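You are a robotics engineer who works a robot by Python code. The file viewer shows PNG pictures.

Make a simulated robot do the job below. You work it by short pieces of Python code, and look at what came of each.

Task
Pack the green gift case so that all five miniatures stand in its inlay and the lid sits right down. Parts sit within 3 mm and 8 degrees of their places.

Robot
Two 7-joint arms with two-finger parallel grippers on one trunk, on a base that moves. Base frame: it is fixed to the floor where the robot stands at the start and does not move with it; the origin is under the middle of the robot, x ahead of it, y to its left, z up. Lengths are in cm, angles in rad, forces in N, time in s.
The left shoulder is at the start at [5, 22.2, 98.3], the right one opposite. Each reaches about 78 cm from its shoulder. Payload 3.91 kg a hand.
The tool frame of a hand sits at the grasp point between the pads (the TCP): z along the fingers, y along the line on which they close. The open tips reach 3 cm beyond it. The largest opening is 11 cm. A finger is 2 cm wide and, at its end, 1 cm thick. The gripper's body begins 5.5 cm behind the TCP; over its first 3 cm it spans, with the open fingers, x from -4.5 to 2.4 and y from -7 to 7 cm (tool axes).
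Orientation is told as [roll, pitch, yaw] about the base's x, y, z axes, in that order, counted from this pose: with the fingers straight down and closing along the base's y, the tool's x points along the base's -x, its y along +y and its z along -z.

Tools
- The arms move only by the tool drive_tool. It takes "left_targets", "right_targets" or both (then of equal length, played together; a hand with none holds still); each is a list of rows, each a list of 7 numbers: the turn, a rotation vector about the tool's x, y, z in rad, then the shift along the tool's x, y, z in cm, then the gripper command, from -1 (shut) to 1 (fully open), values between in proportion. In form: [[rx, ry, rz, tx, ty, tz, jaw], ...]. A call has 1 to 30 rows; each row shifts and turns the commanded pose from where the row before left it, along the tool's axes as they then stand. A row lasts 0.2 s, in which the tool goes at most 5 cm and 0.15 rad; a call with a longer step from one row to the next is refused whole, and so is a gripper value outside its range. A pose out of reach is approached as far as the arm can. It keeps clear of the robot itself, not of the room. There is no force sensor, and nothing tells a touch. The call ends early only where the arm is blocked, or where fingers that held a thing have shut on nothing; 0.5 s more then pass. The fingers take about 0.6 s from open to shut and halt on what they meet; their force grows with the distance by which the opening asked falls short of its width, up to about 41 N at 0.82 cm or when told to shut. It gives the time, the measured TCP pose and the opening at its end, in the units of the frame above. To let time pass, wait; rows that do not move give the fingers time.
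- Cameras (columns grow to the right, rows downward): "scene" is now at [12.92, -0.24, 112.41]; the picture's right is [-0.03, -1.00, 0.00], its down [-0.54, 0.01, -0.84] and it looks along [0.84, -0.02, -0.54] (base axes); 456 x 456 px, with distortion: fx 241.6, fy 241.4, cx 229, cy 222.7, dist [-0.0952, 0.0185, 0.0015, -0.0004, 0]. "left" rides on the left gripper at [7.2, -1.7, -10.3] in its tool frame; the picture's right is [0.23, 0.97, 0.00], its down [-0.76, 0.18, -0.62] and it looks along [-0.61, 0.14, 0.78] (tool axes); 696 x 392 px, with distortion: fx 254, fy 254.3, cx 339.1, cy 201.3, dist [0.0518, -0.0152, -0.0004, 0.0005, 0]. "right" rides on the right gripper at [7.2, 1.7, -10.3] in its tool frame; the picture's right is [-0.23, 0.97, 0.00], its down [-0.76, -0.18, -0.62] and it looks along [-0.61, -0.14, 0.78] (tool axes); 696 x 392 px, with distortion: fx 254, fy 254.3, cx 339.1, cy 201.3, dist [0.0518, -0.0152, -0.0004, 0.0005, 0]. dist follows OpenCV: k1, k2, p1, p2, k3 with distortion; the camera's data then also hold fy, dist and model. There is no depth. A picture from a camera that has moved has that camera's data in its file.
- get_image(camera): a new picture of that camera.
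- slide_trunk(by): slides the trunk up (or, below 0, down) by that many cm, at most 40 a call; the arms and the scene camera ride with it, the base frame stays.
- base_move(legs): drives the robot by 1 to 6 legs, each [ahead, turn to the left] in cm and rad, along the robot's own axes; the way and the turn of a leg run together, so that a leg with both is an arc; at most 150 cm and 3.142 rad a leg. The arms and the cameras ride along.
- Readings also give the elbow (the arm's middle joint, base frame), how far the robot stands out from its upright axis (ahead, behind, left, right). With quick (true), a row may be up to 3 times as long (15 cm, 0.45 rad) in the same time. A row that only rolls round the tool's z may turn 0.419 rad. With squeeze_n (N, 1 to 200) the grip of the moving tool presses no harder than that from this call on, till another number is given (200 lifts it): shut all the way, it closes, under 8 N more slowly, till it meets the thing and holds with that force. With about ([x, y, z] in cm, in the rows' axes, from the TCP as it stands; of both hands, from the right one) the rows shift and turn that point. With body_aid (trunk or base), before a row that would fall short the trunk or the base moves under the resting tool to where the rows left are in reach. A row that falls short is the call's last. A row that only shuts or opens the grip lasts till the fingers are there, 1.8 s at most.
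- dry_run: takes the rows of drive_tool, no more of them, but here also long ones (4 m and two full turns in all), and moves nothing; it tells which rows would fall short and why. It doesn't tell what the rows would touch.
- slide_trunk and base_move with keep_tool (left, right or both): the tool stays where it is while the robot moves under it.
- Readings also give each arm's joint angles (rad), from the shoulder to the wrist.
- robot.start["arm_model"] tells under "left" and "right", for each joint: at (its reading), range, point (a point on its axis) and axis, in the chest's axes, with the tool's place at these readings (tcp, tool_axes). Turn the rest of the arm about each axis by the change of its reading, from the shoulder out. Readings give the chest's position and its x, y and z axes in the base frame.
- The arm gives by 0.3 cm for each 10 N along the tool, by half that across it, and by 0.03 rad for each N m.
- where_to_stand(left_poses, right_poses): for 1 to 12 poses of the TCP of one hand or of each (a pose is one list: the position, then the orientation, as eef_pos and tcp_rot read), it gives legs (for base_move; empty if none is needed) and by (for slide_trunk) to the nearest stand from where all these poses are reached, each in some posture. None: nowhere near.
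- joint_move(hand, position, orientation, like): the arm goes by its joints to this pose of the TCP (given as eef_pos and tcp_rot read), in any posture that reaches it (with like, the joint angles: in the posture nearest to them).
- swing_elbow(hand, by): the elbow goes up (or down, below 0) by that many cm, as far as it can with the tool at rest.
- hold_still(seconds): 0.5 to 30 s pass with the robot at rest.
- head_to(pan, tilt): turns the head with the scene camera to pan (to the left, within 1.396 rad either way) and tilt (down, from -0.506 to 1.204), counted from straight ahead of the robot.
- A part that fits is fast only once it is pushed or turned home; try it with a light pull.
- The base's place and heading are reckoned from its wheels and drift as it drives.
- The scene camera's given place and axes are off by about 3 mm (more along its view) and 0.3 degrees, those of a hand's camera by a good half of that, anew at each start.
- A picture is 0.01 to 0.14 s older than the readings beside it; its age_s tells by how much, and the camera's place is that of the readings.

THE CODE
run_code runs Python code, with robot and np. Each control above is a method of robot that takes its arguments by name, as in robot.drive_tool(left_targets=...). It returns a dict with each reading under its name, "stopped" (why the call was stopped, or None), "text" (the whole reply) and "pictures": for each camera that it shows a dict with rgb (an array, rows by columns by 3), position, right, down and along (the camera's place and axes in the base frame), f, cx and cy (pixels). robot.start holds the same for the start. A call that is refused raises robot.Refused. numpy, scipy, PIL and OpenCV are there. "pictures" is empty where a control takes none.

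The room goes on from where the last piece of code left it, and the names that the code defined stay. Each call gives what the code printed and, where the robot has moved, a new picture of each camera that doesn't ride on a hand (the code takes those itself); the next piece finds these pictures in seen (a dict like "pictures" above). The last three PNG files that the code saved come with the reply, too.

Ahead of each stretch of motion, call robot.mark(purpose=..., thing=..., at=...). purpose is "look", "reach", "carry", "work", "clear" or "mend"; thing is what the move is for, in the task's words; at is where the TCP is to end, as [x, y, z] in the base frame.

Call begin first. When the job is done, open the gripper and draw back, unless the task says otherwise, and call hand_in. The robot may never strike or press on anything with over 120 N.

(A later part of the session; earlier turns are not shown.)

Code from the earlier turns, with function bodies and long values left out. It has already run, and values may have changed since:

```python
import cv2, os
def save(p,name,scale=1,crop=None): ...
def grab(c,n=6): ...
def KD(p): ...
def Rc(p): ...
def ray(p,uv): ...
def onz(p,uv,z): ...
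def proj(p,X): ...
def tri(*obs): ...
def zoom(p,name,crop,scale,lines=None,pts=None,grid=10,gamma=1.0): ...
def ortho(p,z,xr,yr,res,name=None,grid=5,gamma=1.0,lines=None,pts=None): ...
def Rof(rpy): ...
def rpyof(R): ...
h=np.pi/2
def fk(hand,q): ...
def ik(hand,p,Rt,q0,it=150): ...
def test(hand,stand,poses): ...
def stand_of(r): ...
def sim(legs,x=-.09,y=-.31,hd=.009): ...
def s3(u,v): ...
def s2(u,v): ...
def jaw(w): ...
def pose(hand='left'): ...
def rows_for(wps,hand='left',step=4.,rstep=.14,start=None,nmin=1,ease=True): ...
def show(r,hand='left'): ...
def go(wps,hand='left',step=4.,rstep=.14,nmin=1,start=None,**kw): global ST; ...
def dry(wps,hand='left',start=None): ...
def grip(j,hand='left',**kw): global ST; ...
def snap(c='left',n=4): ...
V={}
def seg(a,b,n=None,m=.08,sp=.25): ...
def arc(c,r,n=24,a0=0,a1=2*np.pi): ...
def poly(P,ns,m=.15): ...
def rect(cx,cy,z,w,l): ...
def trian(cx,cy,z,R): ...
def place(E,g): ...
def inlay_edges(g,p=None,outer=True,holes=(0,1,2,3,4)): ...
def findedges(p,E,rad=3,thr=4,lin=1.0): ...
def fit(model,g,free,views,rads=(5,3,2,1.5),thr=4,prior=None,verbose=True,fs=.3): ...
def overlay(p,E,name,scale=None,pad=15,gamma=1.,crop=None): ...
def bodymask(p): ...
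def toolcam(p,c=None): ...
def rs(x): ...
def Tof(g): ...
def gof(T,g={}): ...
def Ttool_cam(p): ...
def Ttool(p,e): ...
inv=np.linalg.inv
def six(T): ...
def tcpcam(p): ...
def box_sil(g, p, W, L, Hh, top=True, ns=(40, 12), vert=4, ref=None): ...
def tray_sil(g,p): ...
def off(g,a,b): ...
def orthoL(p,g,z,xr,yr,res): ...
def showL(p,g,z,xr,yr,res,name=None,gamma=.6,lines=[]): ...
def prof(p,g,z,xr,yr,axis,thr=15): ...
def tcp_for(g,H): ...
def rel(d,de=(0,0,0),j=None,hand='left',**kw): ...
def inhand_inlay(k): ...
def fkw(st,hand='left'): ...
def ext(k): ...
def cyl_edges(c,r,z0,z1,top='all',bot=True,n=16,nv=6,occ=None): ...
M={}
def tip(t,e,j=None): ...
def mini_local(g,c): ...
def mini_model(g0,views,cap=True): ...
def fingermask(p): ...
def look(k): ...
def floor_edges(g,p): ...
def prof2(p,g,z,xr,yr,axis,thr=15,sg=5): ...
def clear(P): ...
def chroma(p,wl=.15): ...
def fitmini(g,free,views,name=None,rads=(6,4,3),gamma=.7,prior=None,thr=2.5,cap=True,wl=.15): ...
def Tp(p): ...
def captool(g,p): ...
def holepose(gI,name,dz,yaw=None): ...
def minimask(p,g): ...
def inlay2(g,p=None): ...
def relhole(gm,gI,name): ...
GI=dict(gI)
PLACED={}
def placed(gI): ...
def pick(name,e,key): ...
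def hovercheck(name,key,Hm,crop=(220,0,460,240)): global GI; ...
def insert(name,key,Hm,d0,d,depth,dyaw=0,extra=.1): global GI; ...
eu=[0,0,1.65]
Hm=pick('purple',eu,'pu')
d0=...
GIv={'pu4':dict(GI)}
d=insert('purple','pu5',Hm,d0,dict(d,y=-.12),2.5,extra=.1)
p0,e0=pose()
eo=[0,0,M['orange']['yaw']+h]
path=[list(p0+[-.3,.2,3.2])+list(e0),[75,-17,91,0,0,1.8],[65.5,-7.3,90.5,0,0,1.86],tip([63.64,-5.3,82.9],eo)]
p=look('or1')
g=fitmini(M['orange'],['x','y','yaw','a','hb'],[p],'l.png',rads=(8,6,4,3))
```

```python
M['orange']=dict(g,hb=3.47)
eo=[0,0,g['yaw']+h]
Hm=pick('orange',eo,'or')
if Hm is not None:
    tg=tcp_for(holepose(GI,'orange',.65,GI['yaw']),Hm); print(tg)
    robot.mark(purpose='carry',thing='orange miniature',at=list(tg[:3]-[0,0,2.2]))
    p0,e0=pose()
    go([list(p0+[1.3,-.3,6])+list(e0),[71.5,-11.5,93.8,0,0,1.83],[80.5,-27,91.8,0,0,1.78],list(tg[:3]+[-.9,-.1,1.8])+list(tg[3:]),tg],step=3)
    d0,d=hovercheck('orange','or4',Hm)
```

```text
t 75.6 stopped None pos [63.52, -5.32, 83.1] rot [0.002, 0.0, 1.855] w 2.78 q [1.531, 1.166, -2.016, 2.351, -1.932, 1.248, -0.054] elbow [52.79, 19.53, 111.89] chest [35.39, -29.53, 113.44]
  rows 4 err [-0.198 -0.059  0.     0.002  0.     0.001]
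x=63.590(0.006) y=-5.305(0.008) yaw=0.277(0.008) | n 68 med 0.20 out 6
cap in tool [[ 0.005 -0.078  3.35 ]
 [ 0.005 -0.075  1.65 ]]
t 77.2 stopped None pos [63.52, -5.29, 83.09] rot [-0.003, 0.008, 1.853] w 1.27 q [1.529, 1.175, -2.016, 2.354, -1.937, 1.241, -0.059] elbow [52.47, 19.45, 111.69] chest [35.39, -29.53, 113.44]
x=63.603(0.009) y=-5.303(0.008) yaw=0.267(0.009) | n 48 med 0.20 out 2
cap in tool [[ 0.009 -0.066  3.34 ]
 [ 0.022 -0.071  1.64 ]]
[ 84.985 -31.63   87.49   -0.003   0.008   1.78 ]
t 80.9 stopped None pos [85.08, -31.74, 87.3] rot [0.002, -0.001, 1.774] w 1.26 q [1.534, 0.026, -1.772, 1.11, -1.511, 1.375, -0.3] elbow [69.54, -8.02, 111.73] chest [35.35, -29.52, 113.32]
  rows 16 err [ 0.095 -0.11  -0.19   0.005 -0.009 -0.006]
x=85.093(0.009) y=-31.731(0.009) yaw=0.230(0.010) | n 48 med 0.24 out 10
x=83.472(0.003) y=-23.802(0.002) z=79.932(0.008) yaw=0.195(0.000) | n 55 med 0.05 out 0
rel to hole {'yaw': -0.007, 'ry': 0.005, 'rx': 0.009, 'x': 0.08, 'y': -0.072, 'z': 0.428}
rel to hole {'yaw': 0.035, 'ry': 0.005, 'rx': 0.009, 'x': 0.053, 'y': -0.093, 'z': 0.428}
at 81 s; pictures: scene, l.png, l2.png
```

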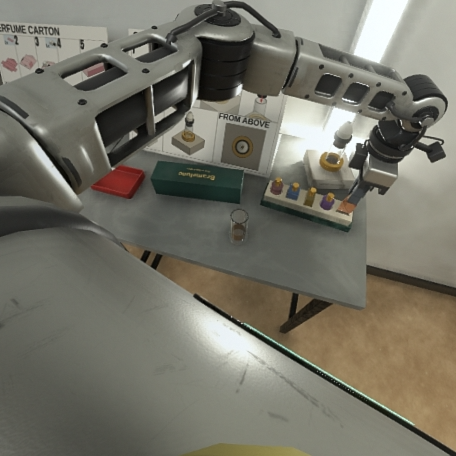

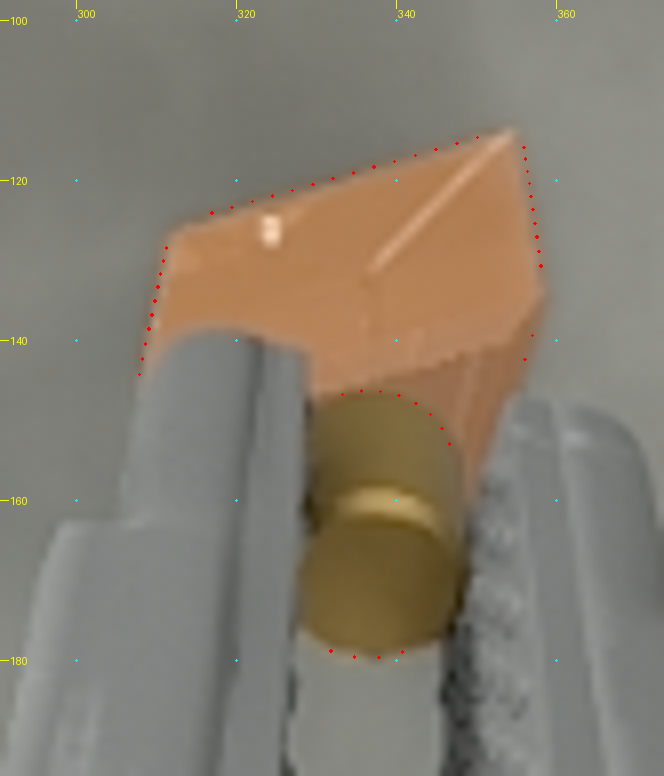

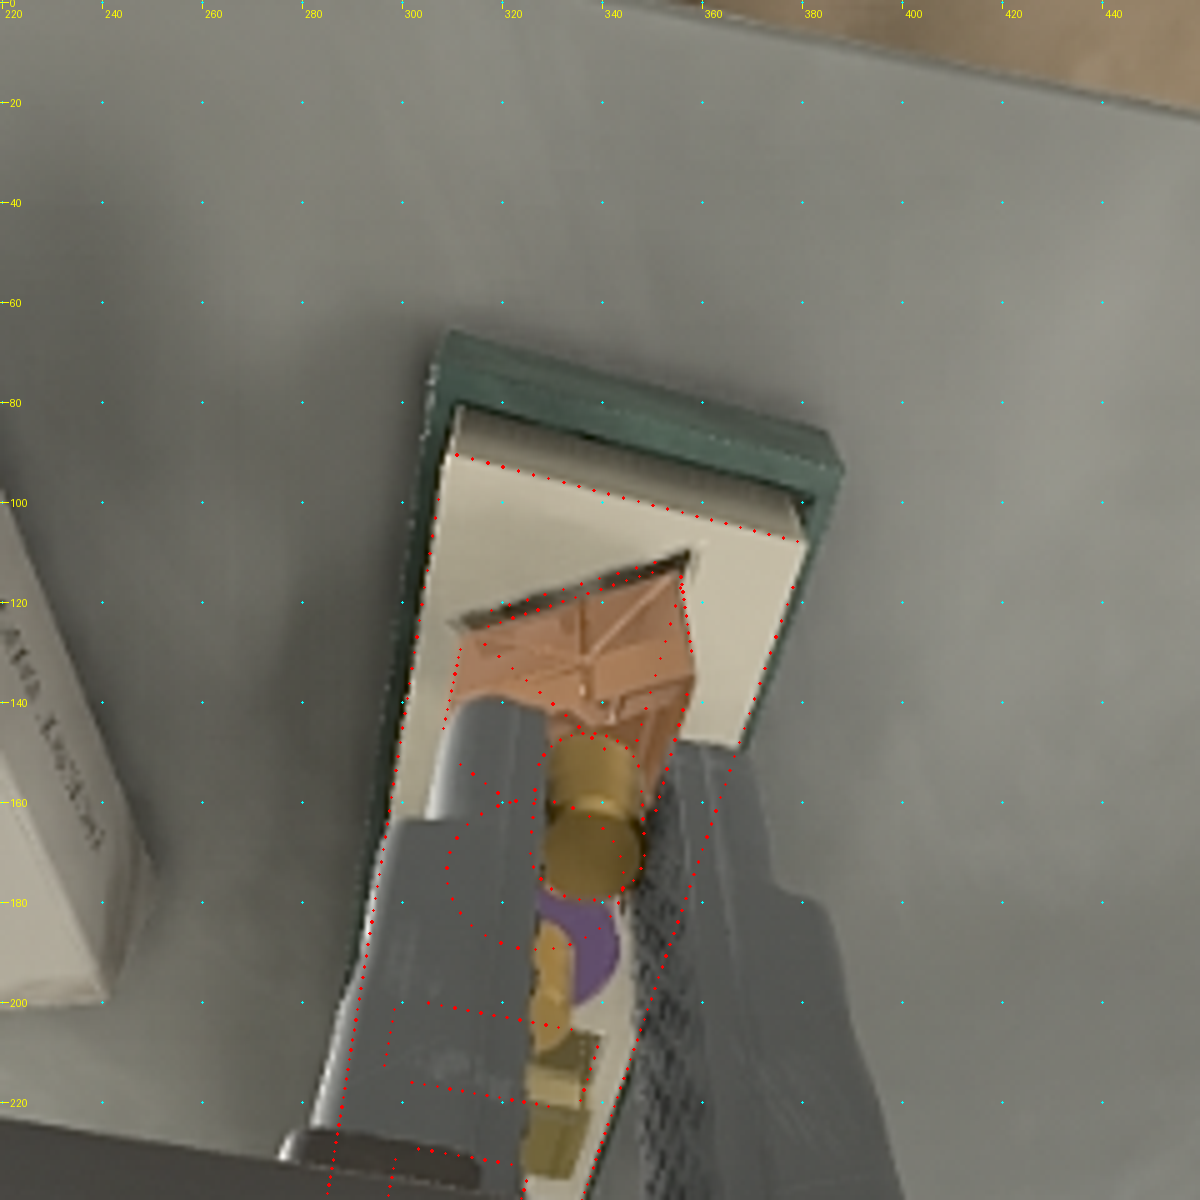

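```python
GIv['or4']=dict(GI)
d=insert('orange','or5',Hm,d0,d,1.5,dyaw=-.008,extra=.1)
GIv['or5']=dict(GI)
```

```text
t 82.5 stopped None pos [85.09, -31.67, 85.33] rot [0.001, 0.002, 1.774] w 1.26 q [1.503, 0.024, -1.789, 1.101, -1.531, 1.344, -0.302] elbow [69.99, -7.88, 110.68] chest [35.34, -29.52, 113.32]
  rows 7 err [ 0.091  0.002  0.058 -0.001  0.003  0.008]
x=83.558(0.005) y=-23.853(0.003) z=79.834(0.007) yaw=0.196(0.001) | n 47 med 0.05 out 0
rel to hole {'yaw': -0.008, 'ry': 0.004, 'rx': 0.006, 'x': 0.029, 'y': 0.04, 'z': -1.444}
at 83 s; pictures: scene, l.png
```

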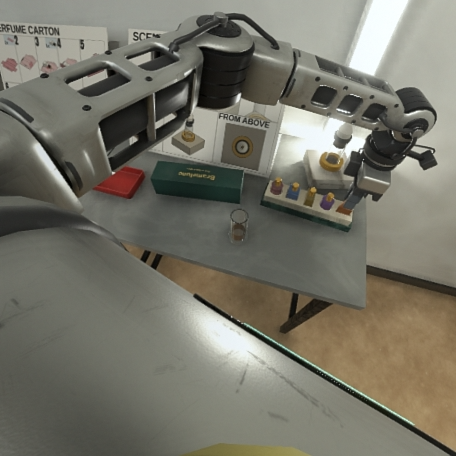

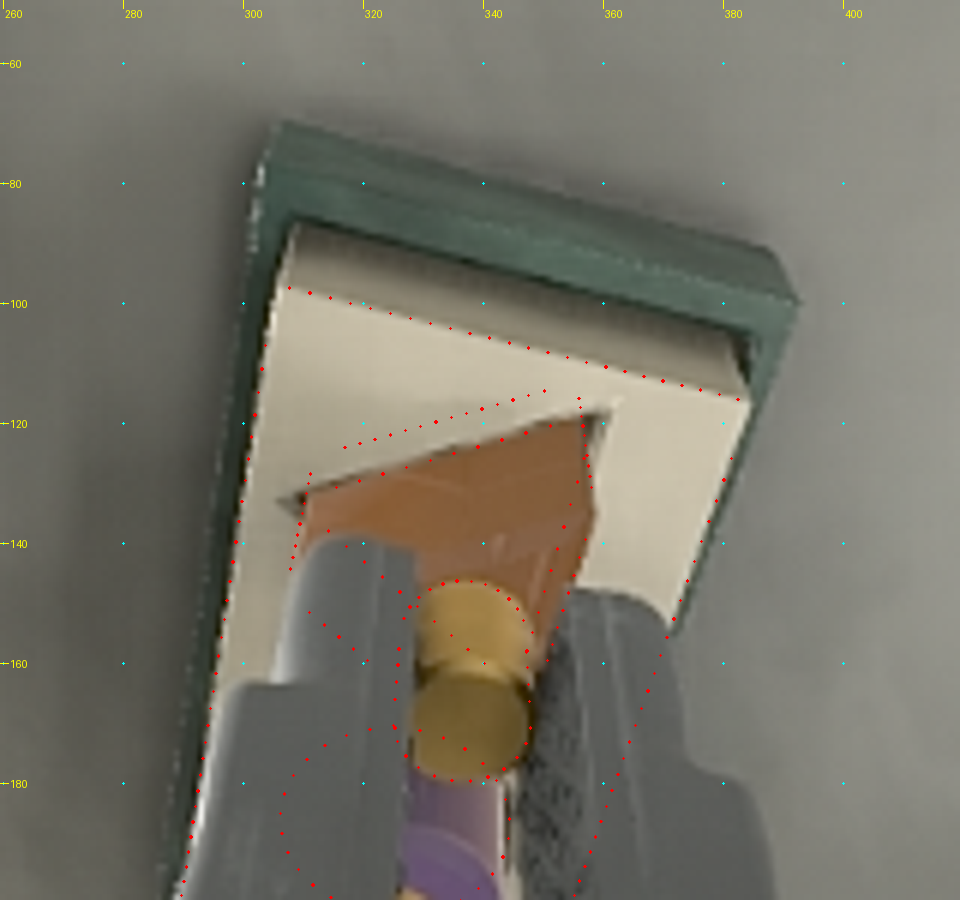

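```python
PLACED['orange']=1.5; GI.update(x=83.52,y=-23.82,z=79.88,yaw=.195)
p0,e0=pose()
robot.mark(purpose='clear',thing='orange miniature',at=[83,-29,92])
grip(jaw(2.8))
go([list(p0+[-.2,.2,3.2])+list(e0)+[jaw(6)],[83,-29,92,0,0,1.79,jaw(9)]],step=3)
p=look('case1')
zoom(p,'l.png',(230,0,420,240),5,gamma=.8,grid=0)
gq=fit(inlay2,GI,['x','y','z','yaw'],[minimask(p,placed(GI))],rads=(6,4,3,2,1.5))
E=[inlay2(gq)]
for gm in placed(gq): E.append(place(arc((0,0,gm['hb']+gm['hc']),.64,16),gm))
overlay(p,np.vstack(E),'l2.png',5,crop=(230,0,420,240))
V['case1s']=snap('scene');V['case1r']=snap('right');zoom(V['case1s'],'s.png',(250,160,380,240),10,gamma=.7,grid=0)
```

```text
t 83.1 stopped None pos [85.11, -31.64, 85.32] rot [0.001, 0.002, 1.774] w 2.75 q [1.501, 0.024, -1.789, 1.101, -1.531, 1.344, -0.302] elbow [69.99, -7.88, 110.68] chest [35.35, -29.52, 113.32]
t 84.3 stopped None pos [82.98, -28.96, 92.17] rot [-0.004, 0.005, 1.783] w 8.94 q [1.632, 0.173, -1.731, 1.358, -1.482, 1.433, -0.201] elbow [69.66, -3.69, 114.75] chest [35.35, -29.51, 113.32]
  rows 4 err [-0.02   0.04   0.17  -0.004  0.005 -0.007]
x=83.559(0.001) y=-23.799(0.001) z=79.933(0.006) yaw=0.196(0.000) | n 189 med 0.06 out 0
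at 84 s; pictures: scene, l.png, l2.png, s.png
```

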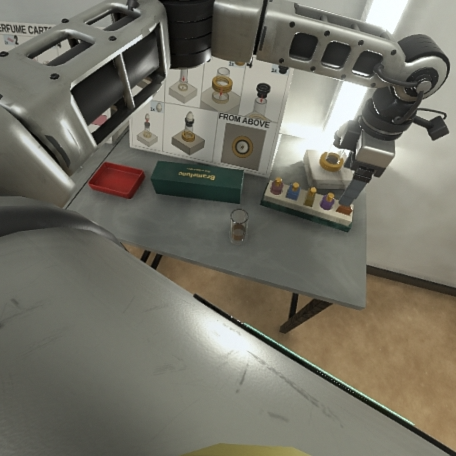

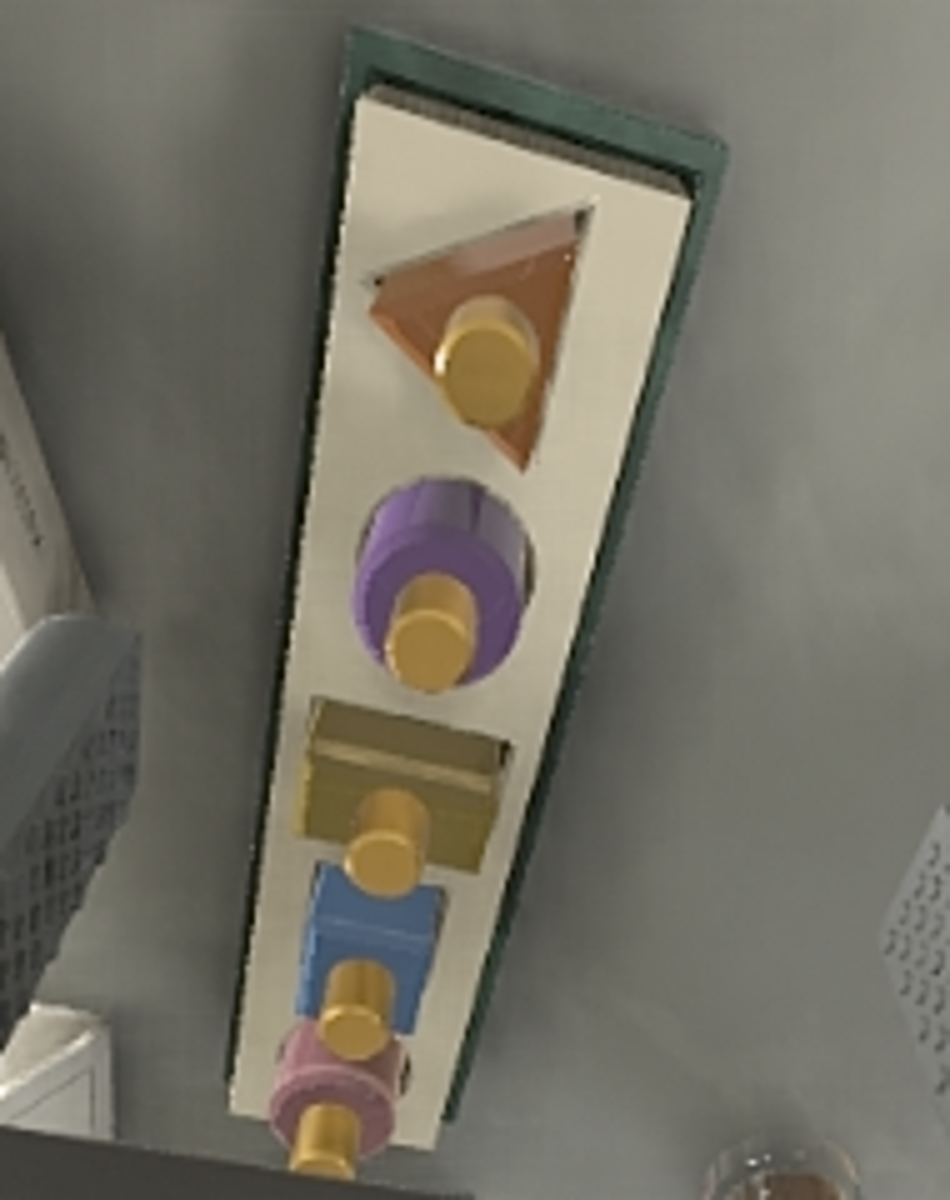

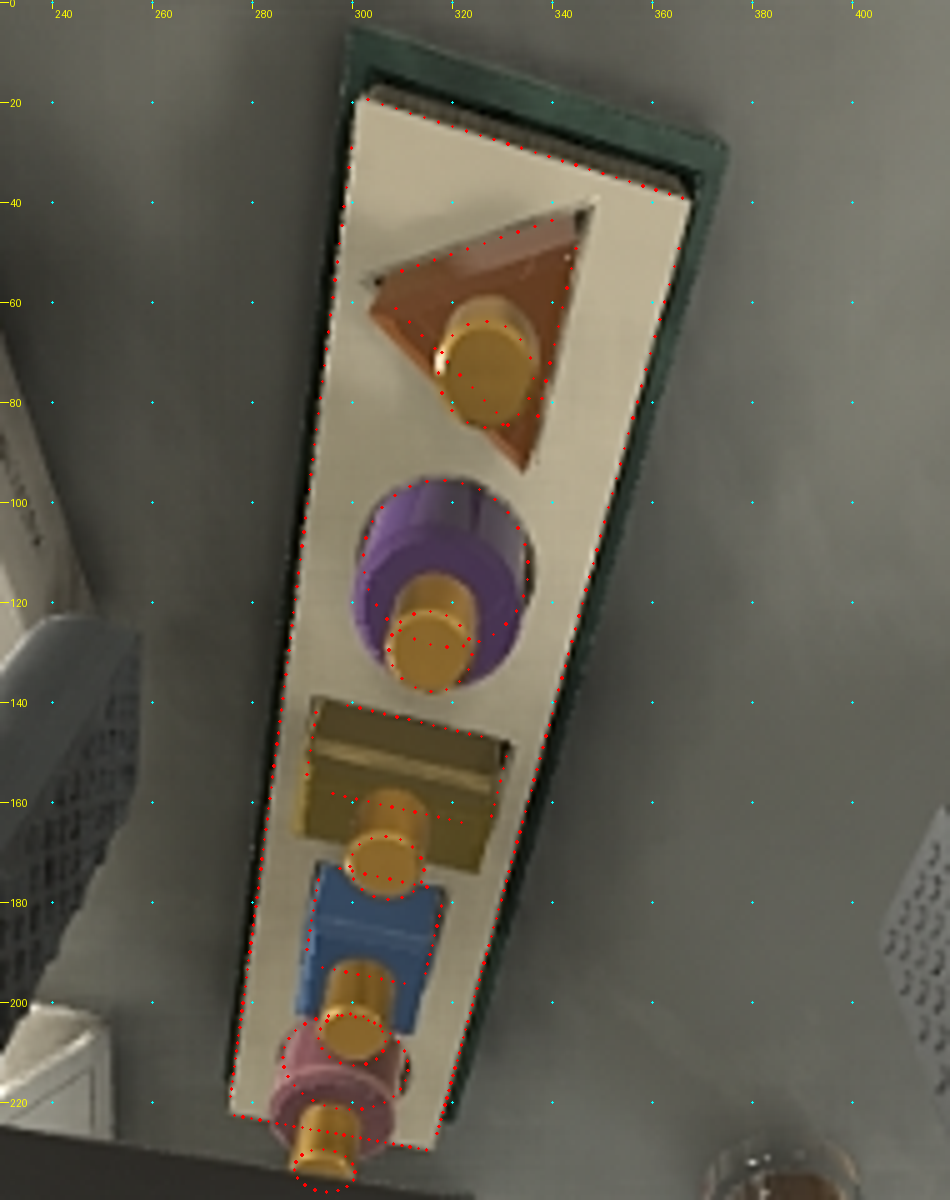

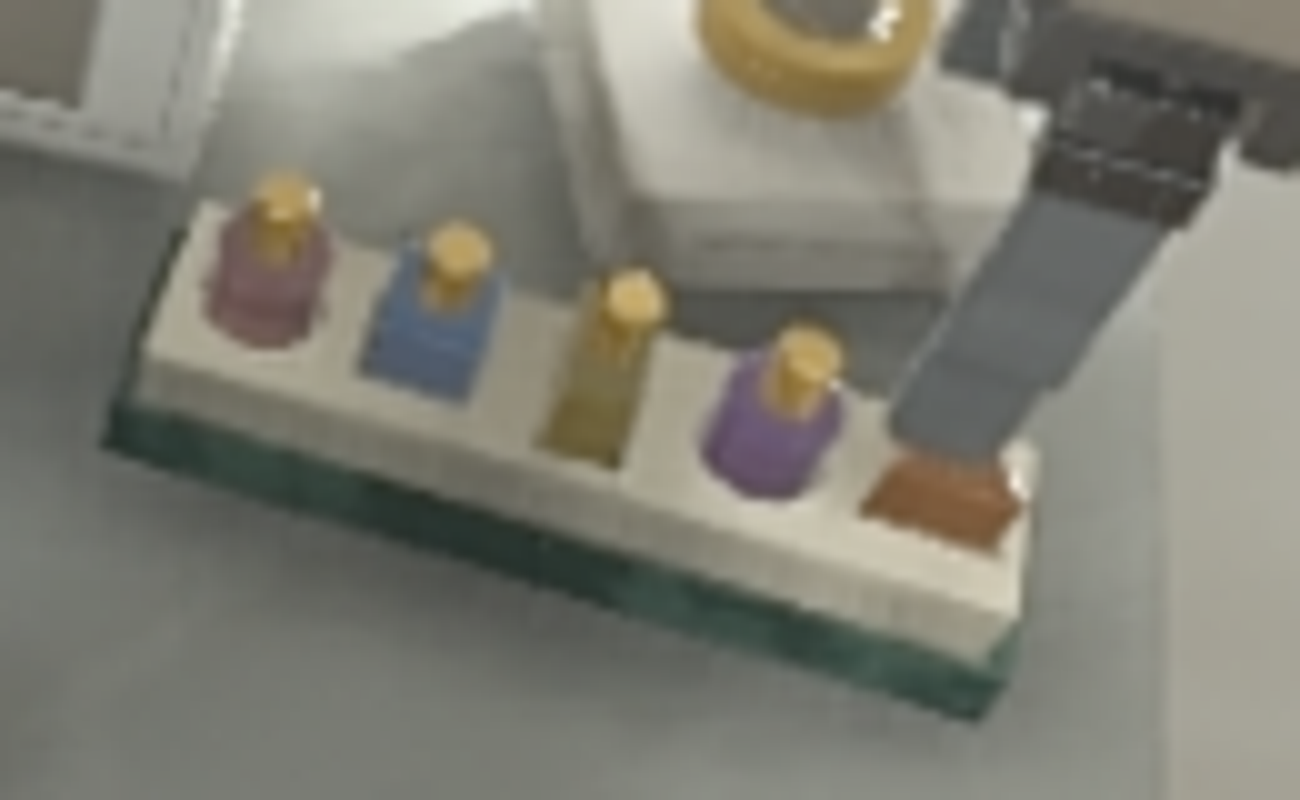

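```python
GIv['case1']=dict(gq)
gl=dict(x=74.4,y=1.4,z=82.05,yaw=.408,rx=0,ry=0,W=6.0,L=21.4,H=5.9)
robot.mark(purpose='reach',thing='lid',at=[74.4,1.4,82.5])
pv=off(gl,0,-5.3)+[94.5,0,0,.408+h]
go([[80,-17,94,0,0,1.88],pv],step=4)
p=look('ld1'); V['ld1s']=snap('scene'); V['ld1r']=snap('right')
save(p,'l2.png',2)
def lid_top(g,p=None): return place(poly(rect(0,0,0,g['W'],g['L']),[70,24],.03),g)
gl=fit(lid_top,gl,['x','y','yaw','W','L'],[p],rads=(6,4,3,2,1.5))
overlay(p,lid_top(gl),'l.png',5,gamma=.7)
```

```text
t 86.3 stopped None pos [76.23, -3.7, 94.42] rot [-0.003, -0.003, 1.984] w 8.94 q [1.763, 1.018, -1.803, 1.939, -1.506, 1.475, -0.269] elbow [56.54, 17.11, 116.06] chest [35.35, -29.51, 113.37]
  rows 8 err [-0.273 -0.235 -0.08  -0.003 -0.003  0.005]
x=76.589(0.002) y=-3.282(0.004) yaw=0.411(0.000) W=5.962(0.002) L=11.200(0.010) | n 174 med 0.08 out 3
at 86 s; pictures: scene, l2.png, l.png
```

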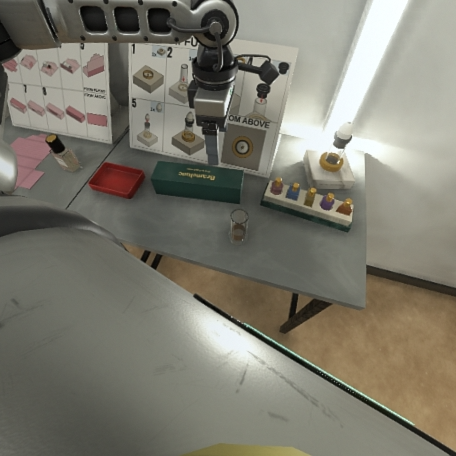

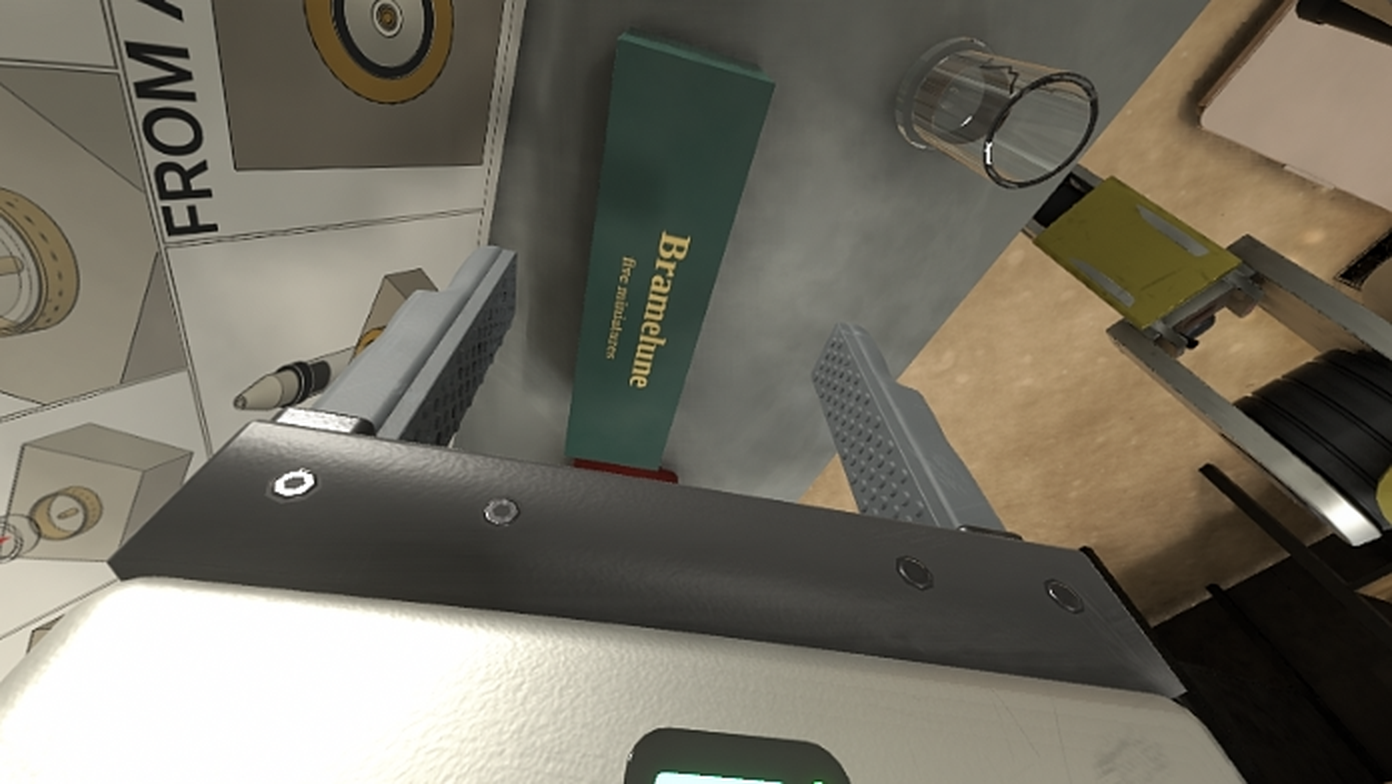

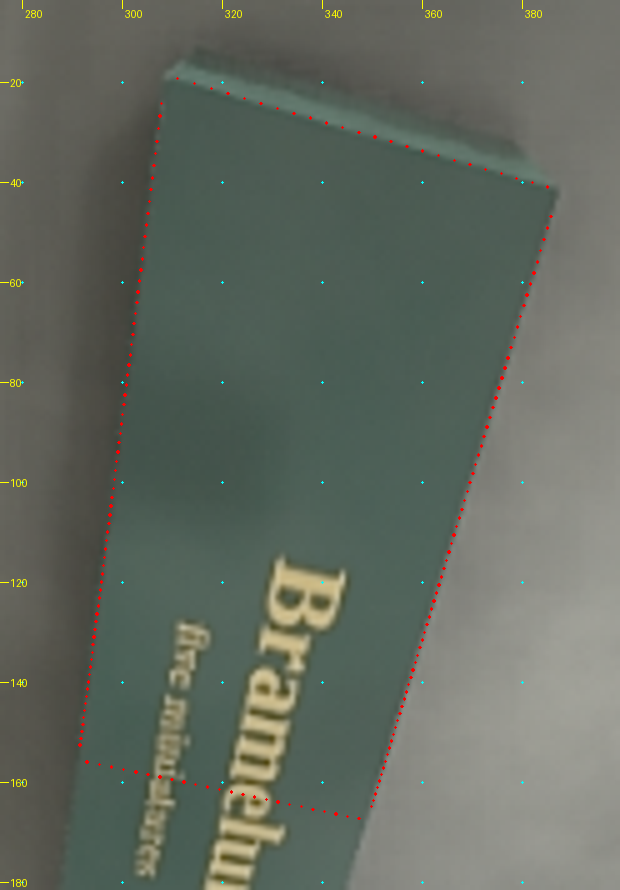

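```python
p=dict(V['ld1']); p.pop('mask')
gl.update(x=74.55,y=1.4,L=21.4)
ga=fit(lid_top,gl,['x','y','yaw','W','L'],[chroma(p,.3)],rads=(4,3,2,1.5))
gl=fit(lid_top,ga,['x','y','yaw','W','L'],[p],rads=(3,2,1.5))
gb=fit(lid_top,gl,['x','y','yaw','W','L','rx'],[p],rads=(2,1.5))
showL(p,gl,0,(-4,4),(-12,12),55,'l.png',lines=[rect(0,0,0,gl['W'],gl['L'])])
GL0=dict(gl)
def lid_all(g,p): return place(box_sil(g,p,g['W'],g['L'],g['H'],ref=GL0,ns=(60,20),vert=10),g)
for k in ['in1','in2','pu1','or1','pk1']:
    print(k,end=' '); fit(lid_all,gl,['x','y','z','yaw','H'],[fingermask(tcpcam(V[k]))],rads=(5,4,3,2,1.5),thr=2.5,prior={'x':.3,'y':.3,'z':.3})
# inlay in the same kind of view, as a check of the length scale
q=dict(V['case1']); q['mask']=np.ones_like(q['mask']); q['mask'][234:]=0
fit(inlay2,GIv['case1'],['x','y','z','yaw','rx','L'],[minimask(q,placed(GI))],rads=(2,1.5))
```

```text
x=74.538(0.002) y=1.464(0.003) yaw=0.411(0.000) W=5.969(0.002) L=21.542(0.006) | n 188 med 0.08 out 0
x=74.537(0.002) y=1.440(0.003) yaw=0.410(0.000) W=5.961(0.003) L=21.498(0.006) | n 188 med 0.09 out 1
x=74.537(0.004) y=1.441(0.009) yaw=0.410(0.000) W=5.961(0.003) L=21.501(0.022) rx=-0.000(0.002) | n 188 med 0.09 out 1
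in1 x=74.538(0.006) y=1.426(0.007) z=82.084(0.011) yaw=0.409(0.001) H=5.752(0.010) | n 92 med 0.07 out 0
in2 x=74.384(0.011) y=1.432(0.009) z=82.111(0.014) yaw=0.411(0.001) H=5.810(0.019) | n 55 med 0.11 out 3
pu1 x=74.525(0.044) y=1.435(0.102) z=82.066(0.003) yaw=0.409(0.000) H=5.795(0.006) | n 103 med 0.05 out 0
or1 x=74.569(0.060) y=1.454(0.138) z=82.125(0.004) yaw=0.408(0.000) H=5.786(0.005) | n 125 med 0.07 out 2
pk1 x=74.286(0.001) y=1.490(0.005) z=81.973(0.003) yaw=0.410(0.000) H=5.863(0.004) | n 122 med 0.07 out 0
x=83.565(0.002) y=-23.826(0.009) z=79.949(0.007) yaw=0.196(0.000) rx=-0.001(0.001) L=20.376(0.020) | n 189 med 0.06 out 0
at 86 s; pictures: l.png
```

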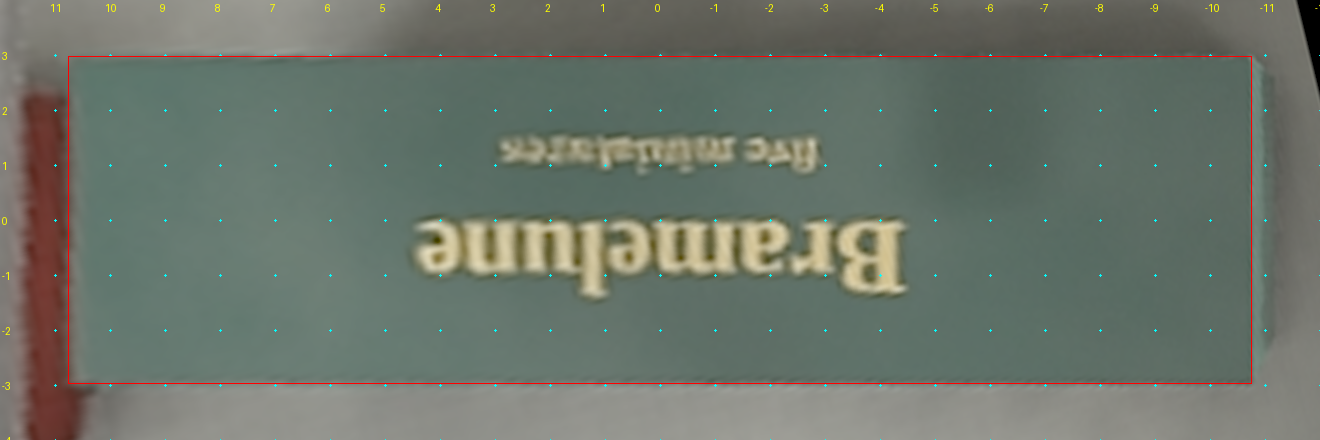

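```python
gl['x'],gl['y']=off(gl,0,-.03); gl['L']=21.44
LT,_,_=orthoL(V['ld1'],gl,0,(-2,2),(-5.2,2.0),30)
el=[0,0,.41+h]
go([off(gl,0,-.6)+[87.5]+el+[jaw(8.3)],off(gl,0,0)+[83.1]+el+[jaw(7.8)]],step=2.5)
def lidfit(p,g,tilt=False):
    g=fit(lid_top,g,['x','y','z','yaw']+(['rx'] if tilt else []),[p],rads=(6,4,3,2,1.5),prior={'y':.05},verbose=False)
    for it in range(2):
        a,_,_=orthoL(p,g,0,(-2.5,2.5),(-5.7,2.5),30)
        R=cv2.matchTemplate(cv2.GaussianBlur(a[...,0],(0,0),1.5),LT[...,0],cv2.TM_CCOEFF_NORMED)
        i,j=np.unravel_index(R.argmax(),R.shape)
        di=.5*(R[i-1,j]-R[i+1,j])/(R[i-1,j]-2*R[i,j]+R[i+1,j]); dj=.5*(R[i,j-1]-R[i,j+1])/(R[i,j-1]-2*R[i,j]+R[i,j+1])
        dx,dy=-(i+di-15)/30,-(j+dj-15)/30
        g['x'],g['y']=off(g,0,dy)
    print('lid',{k:round(float(g[k]),3) for k in['x','y','z','yaw','rx','ry']},'text dx %.3f dy %.3f ncc %.2f'%(dx,dy,R.max()))
    return g
p=look('ld2'); g=lidfit(p,gl); Hl=inv(Tp(p))@Tof(g); print(Hl)
if abs(Hl[1,3])<.35:
    grip(-1,squeeze_n=25)
    p=look('ld3'); g=lidfit(p,g,True); g=lidfit(p,dict(g,rx=0)); Hl=inv(Tp(p))@Tof(g); print(Hl)
overlay(p,lid_top(g),'l.png',4,crop=(200,0,500,260),gamma=.7)
```

```text
t 88.1 stopped None pos [74.68, 1.61, 83.18] rot [0.009, -0.005, 1.981] w 7.85 q [1.525, 1.127, -1.899, 1.887, -1.702, 1.236, -0.391] elbow [53.86, 18.82, 112.17] chest [35.35, -29.52, 113.37]
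  rows 7 err [ 0.131  0.197  0.08   0.009 -0.005  0.   ]
lid {'x': 74.644, 'y': 1.511, 'z': 82.118, 'yaw': 0.407, 'rx': 0.0, 'ry': 0.0} text dx -0.012 dy 0.000 ncc 0.94
[[ 0.003 -1.    -0.005  0.082]
 [-1.    -0.003  0.009  0.063]
 [-0.009  0.005 -1.     1.062]
 [ 0.     0.     0.     1.   ]]
t 89.3 stopped None pos [74.66, 1.58, 83.15] rot [0.009, -0.005, 1.981] w 5.96 q [1.525, 1.127, -1.899, 1.888, -1.703, 1.236, -0.389] elbow [53.86, 18.82, 112.17] chest [35.35, -29.52, 113.37]
lid {'x': 74.701, 'y': 1.529, 'z': 82.127, 'yaw': 0.407, 'rx': 0.001, 'ry': 0.0} text dx -0.012 dy -0.000 ncc 0.94
lid {'x': 74.699, 'y': 1.531, 'z': 82.121, 'yaw': 0.407, 'rx': 0.0, 'ry': 0.0} text dx -0.012 dy 0.000 ncc 0.94
[[ 0.003 -1.    -0.005  0.065]
 [-1.    -0.003  0.009 -0.025]
 [-0.009  0.005 -1.     1.028]
 [ 0.     0.     0.     1.   ]]
at 89 s; pictures: scene, l.png
```

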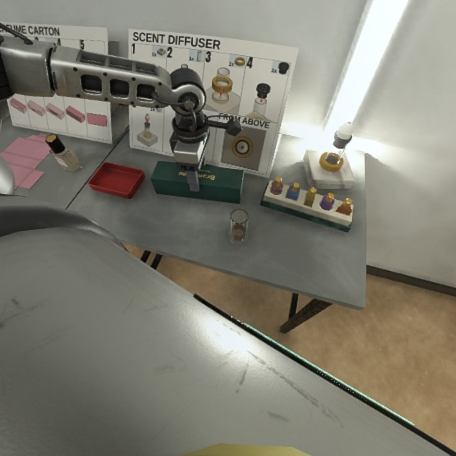

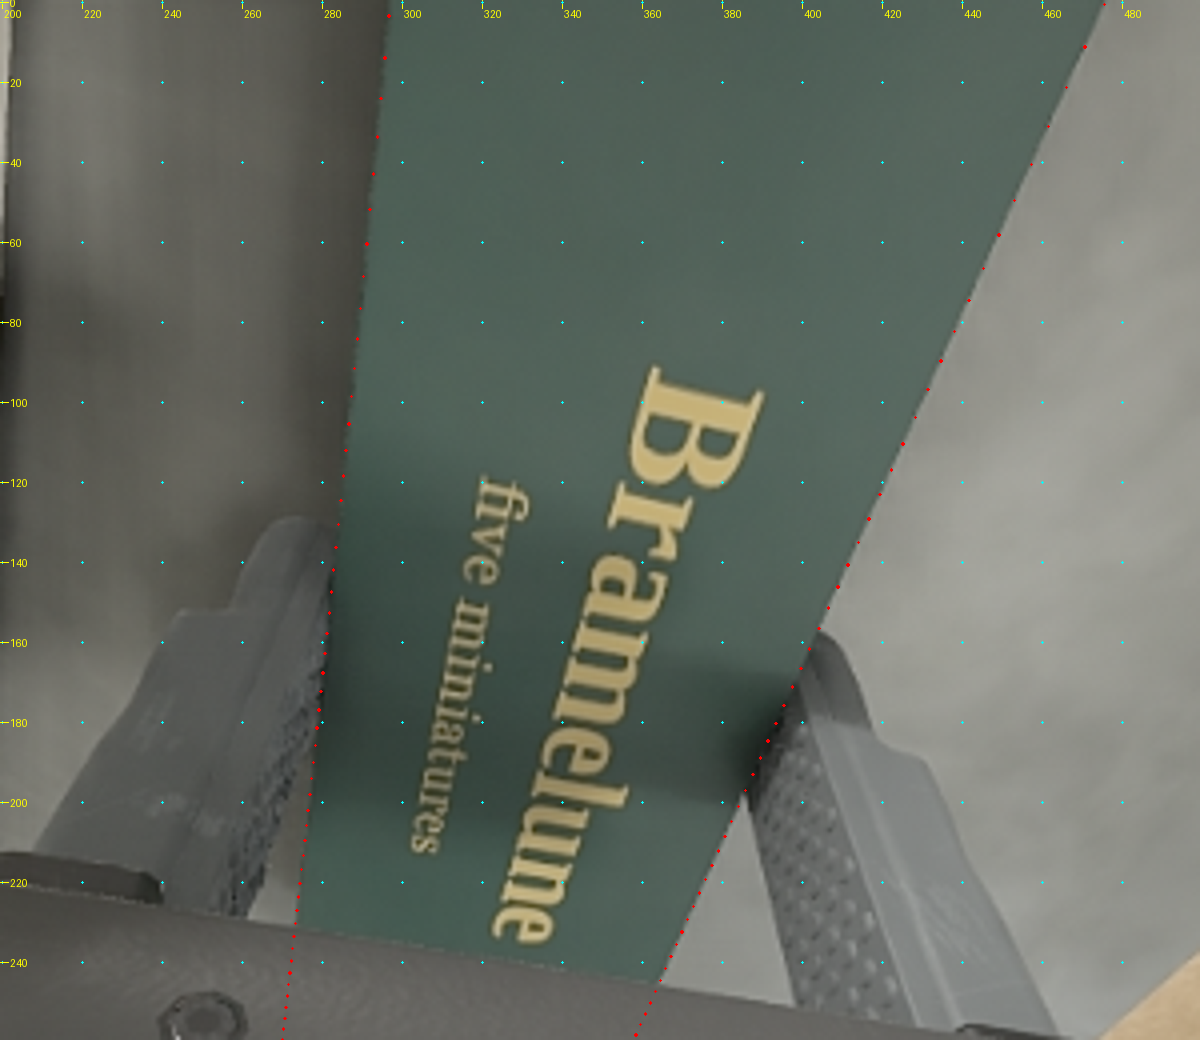

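```python
g=lidfit(p,dict(g,W=5.99)); Hl=inv(Tp(p))@Tof(g); gl=g; print(Hl[:3,3])
GI.update(x=83.53,y=-23.87,z=79.85,yaw=.195)
tg=tcp_for(dict(GI,z=GI['z']+.85+5.8),Hl); print(tg)
robot.mark(purpose='carry',thing='lid',at=list(tg[:3]-[0,0,2.6]))
p0,e0=pose()
path=[list(p0+[0,-.5,6])+list(e0),[78,-9,93,0,0,1.9],list(tg[:2]+[-.3,.8])+[93]+list(tg[3:]),list(tg[:2])+[91.6]+list(tg[3:])]
dry(path+[tg])
go(path,step=3)
p=look('ld4'); g=lidfit(p,gof(Tp(p)@Hl,gl),True); print(gof(inv(Hl)@inv(Tp(p))@Tof(g)))
if np.abs(p['tcp'][:2]-tg[:2]).max()<.4 and abs(g['rx'])<.02:
    go([tg],step=1.2)
    p=look('ld5'); V['ld5s']=snap('scene'); V['ld5r']=snap('right')
    g=lidfit(p,gof(Tp(p)@Hl,gl),True); print(gof(inv(Hl)@inv(Tp(p))@Tof(g)))
    zoom(V['ld5s'],'s.png',(250,150,380,240),10,gamma=.6,grid=0)
save(p,'l.png',2); save(V['ye4'],'l2.png',2)
```

```text
lid {'x': 74.679, 'y': 1.554, 'z': 82.067, 'yaw': 0.407, 'rx': 0.0, 'ry': 0.0} text dx -0.013 dy -0.000 ncc 0.93
[ 0.037 -0.017  1.083]
[ 83.517 -23.84   87.583   0.009  -0.005   1.769]
11 every row is in reach
t 92.3 stopped None pos [83.44, -23.91, 91.57] rot [0.007, 0.003, 1.764] w 5.96 q [1.635, 0.316, -1.754, 1.44, -1.482, 1.419, -0.283] elbow [68.63, 0.83, 114.98] chest [35.36, -29.61, 113.34]
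  rows 13 err [-0.077 -0.07  -0.03  -0.002  0.008 -0.005]
lid {'x': 83.454, 'y': -23.948, 'z': 90.48, 'yaw': 0.194, 'rx': -0.017, 'ry': -0.002} text dx -0.014 dy -0.000 ncc 0.93
{'yaw': 0.003453640231158693, 'ry': -2.7619846182158625e-05, 'rx': -0.008771545952480937, 'x': -0.0035491140495196305, 'y': 0.0005883068336913766, 'z': -0.007216718109319231}
t 93.6 stopped None pos [83.52, -23.81, 87.77] rot [0.002, -0.011, 1.773] w 5.96 q [1.571, 0.3, -1.792, 1.412, -1.538, 1.361, -0.274] elbow [68.93, 0.22, 113.13] chest [35.35, -29.64, 113.34]
  rows 5 err [ 0.003  0.03   0.187 -0.007 -0.006  0.004]
lid {'x': 83.537, 'y': -23.832, 'z': 86.682, 'yaw': 0.202, 'rx': -0.003, 'ry': -0.007} text dx -0.013 dy -0.000 ncc 0.94
{'yaw': 0.003464167999986033, 'ry': 2.0820590414860618e-05, 'rx': -0.008832359994927895, 'x': -0.002914844634105407, 'y': 0.000335981990417622, 'z': -0.005184006498467397}
at 94 s; pictures: scene, s.png, l.png, l2.png
```

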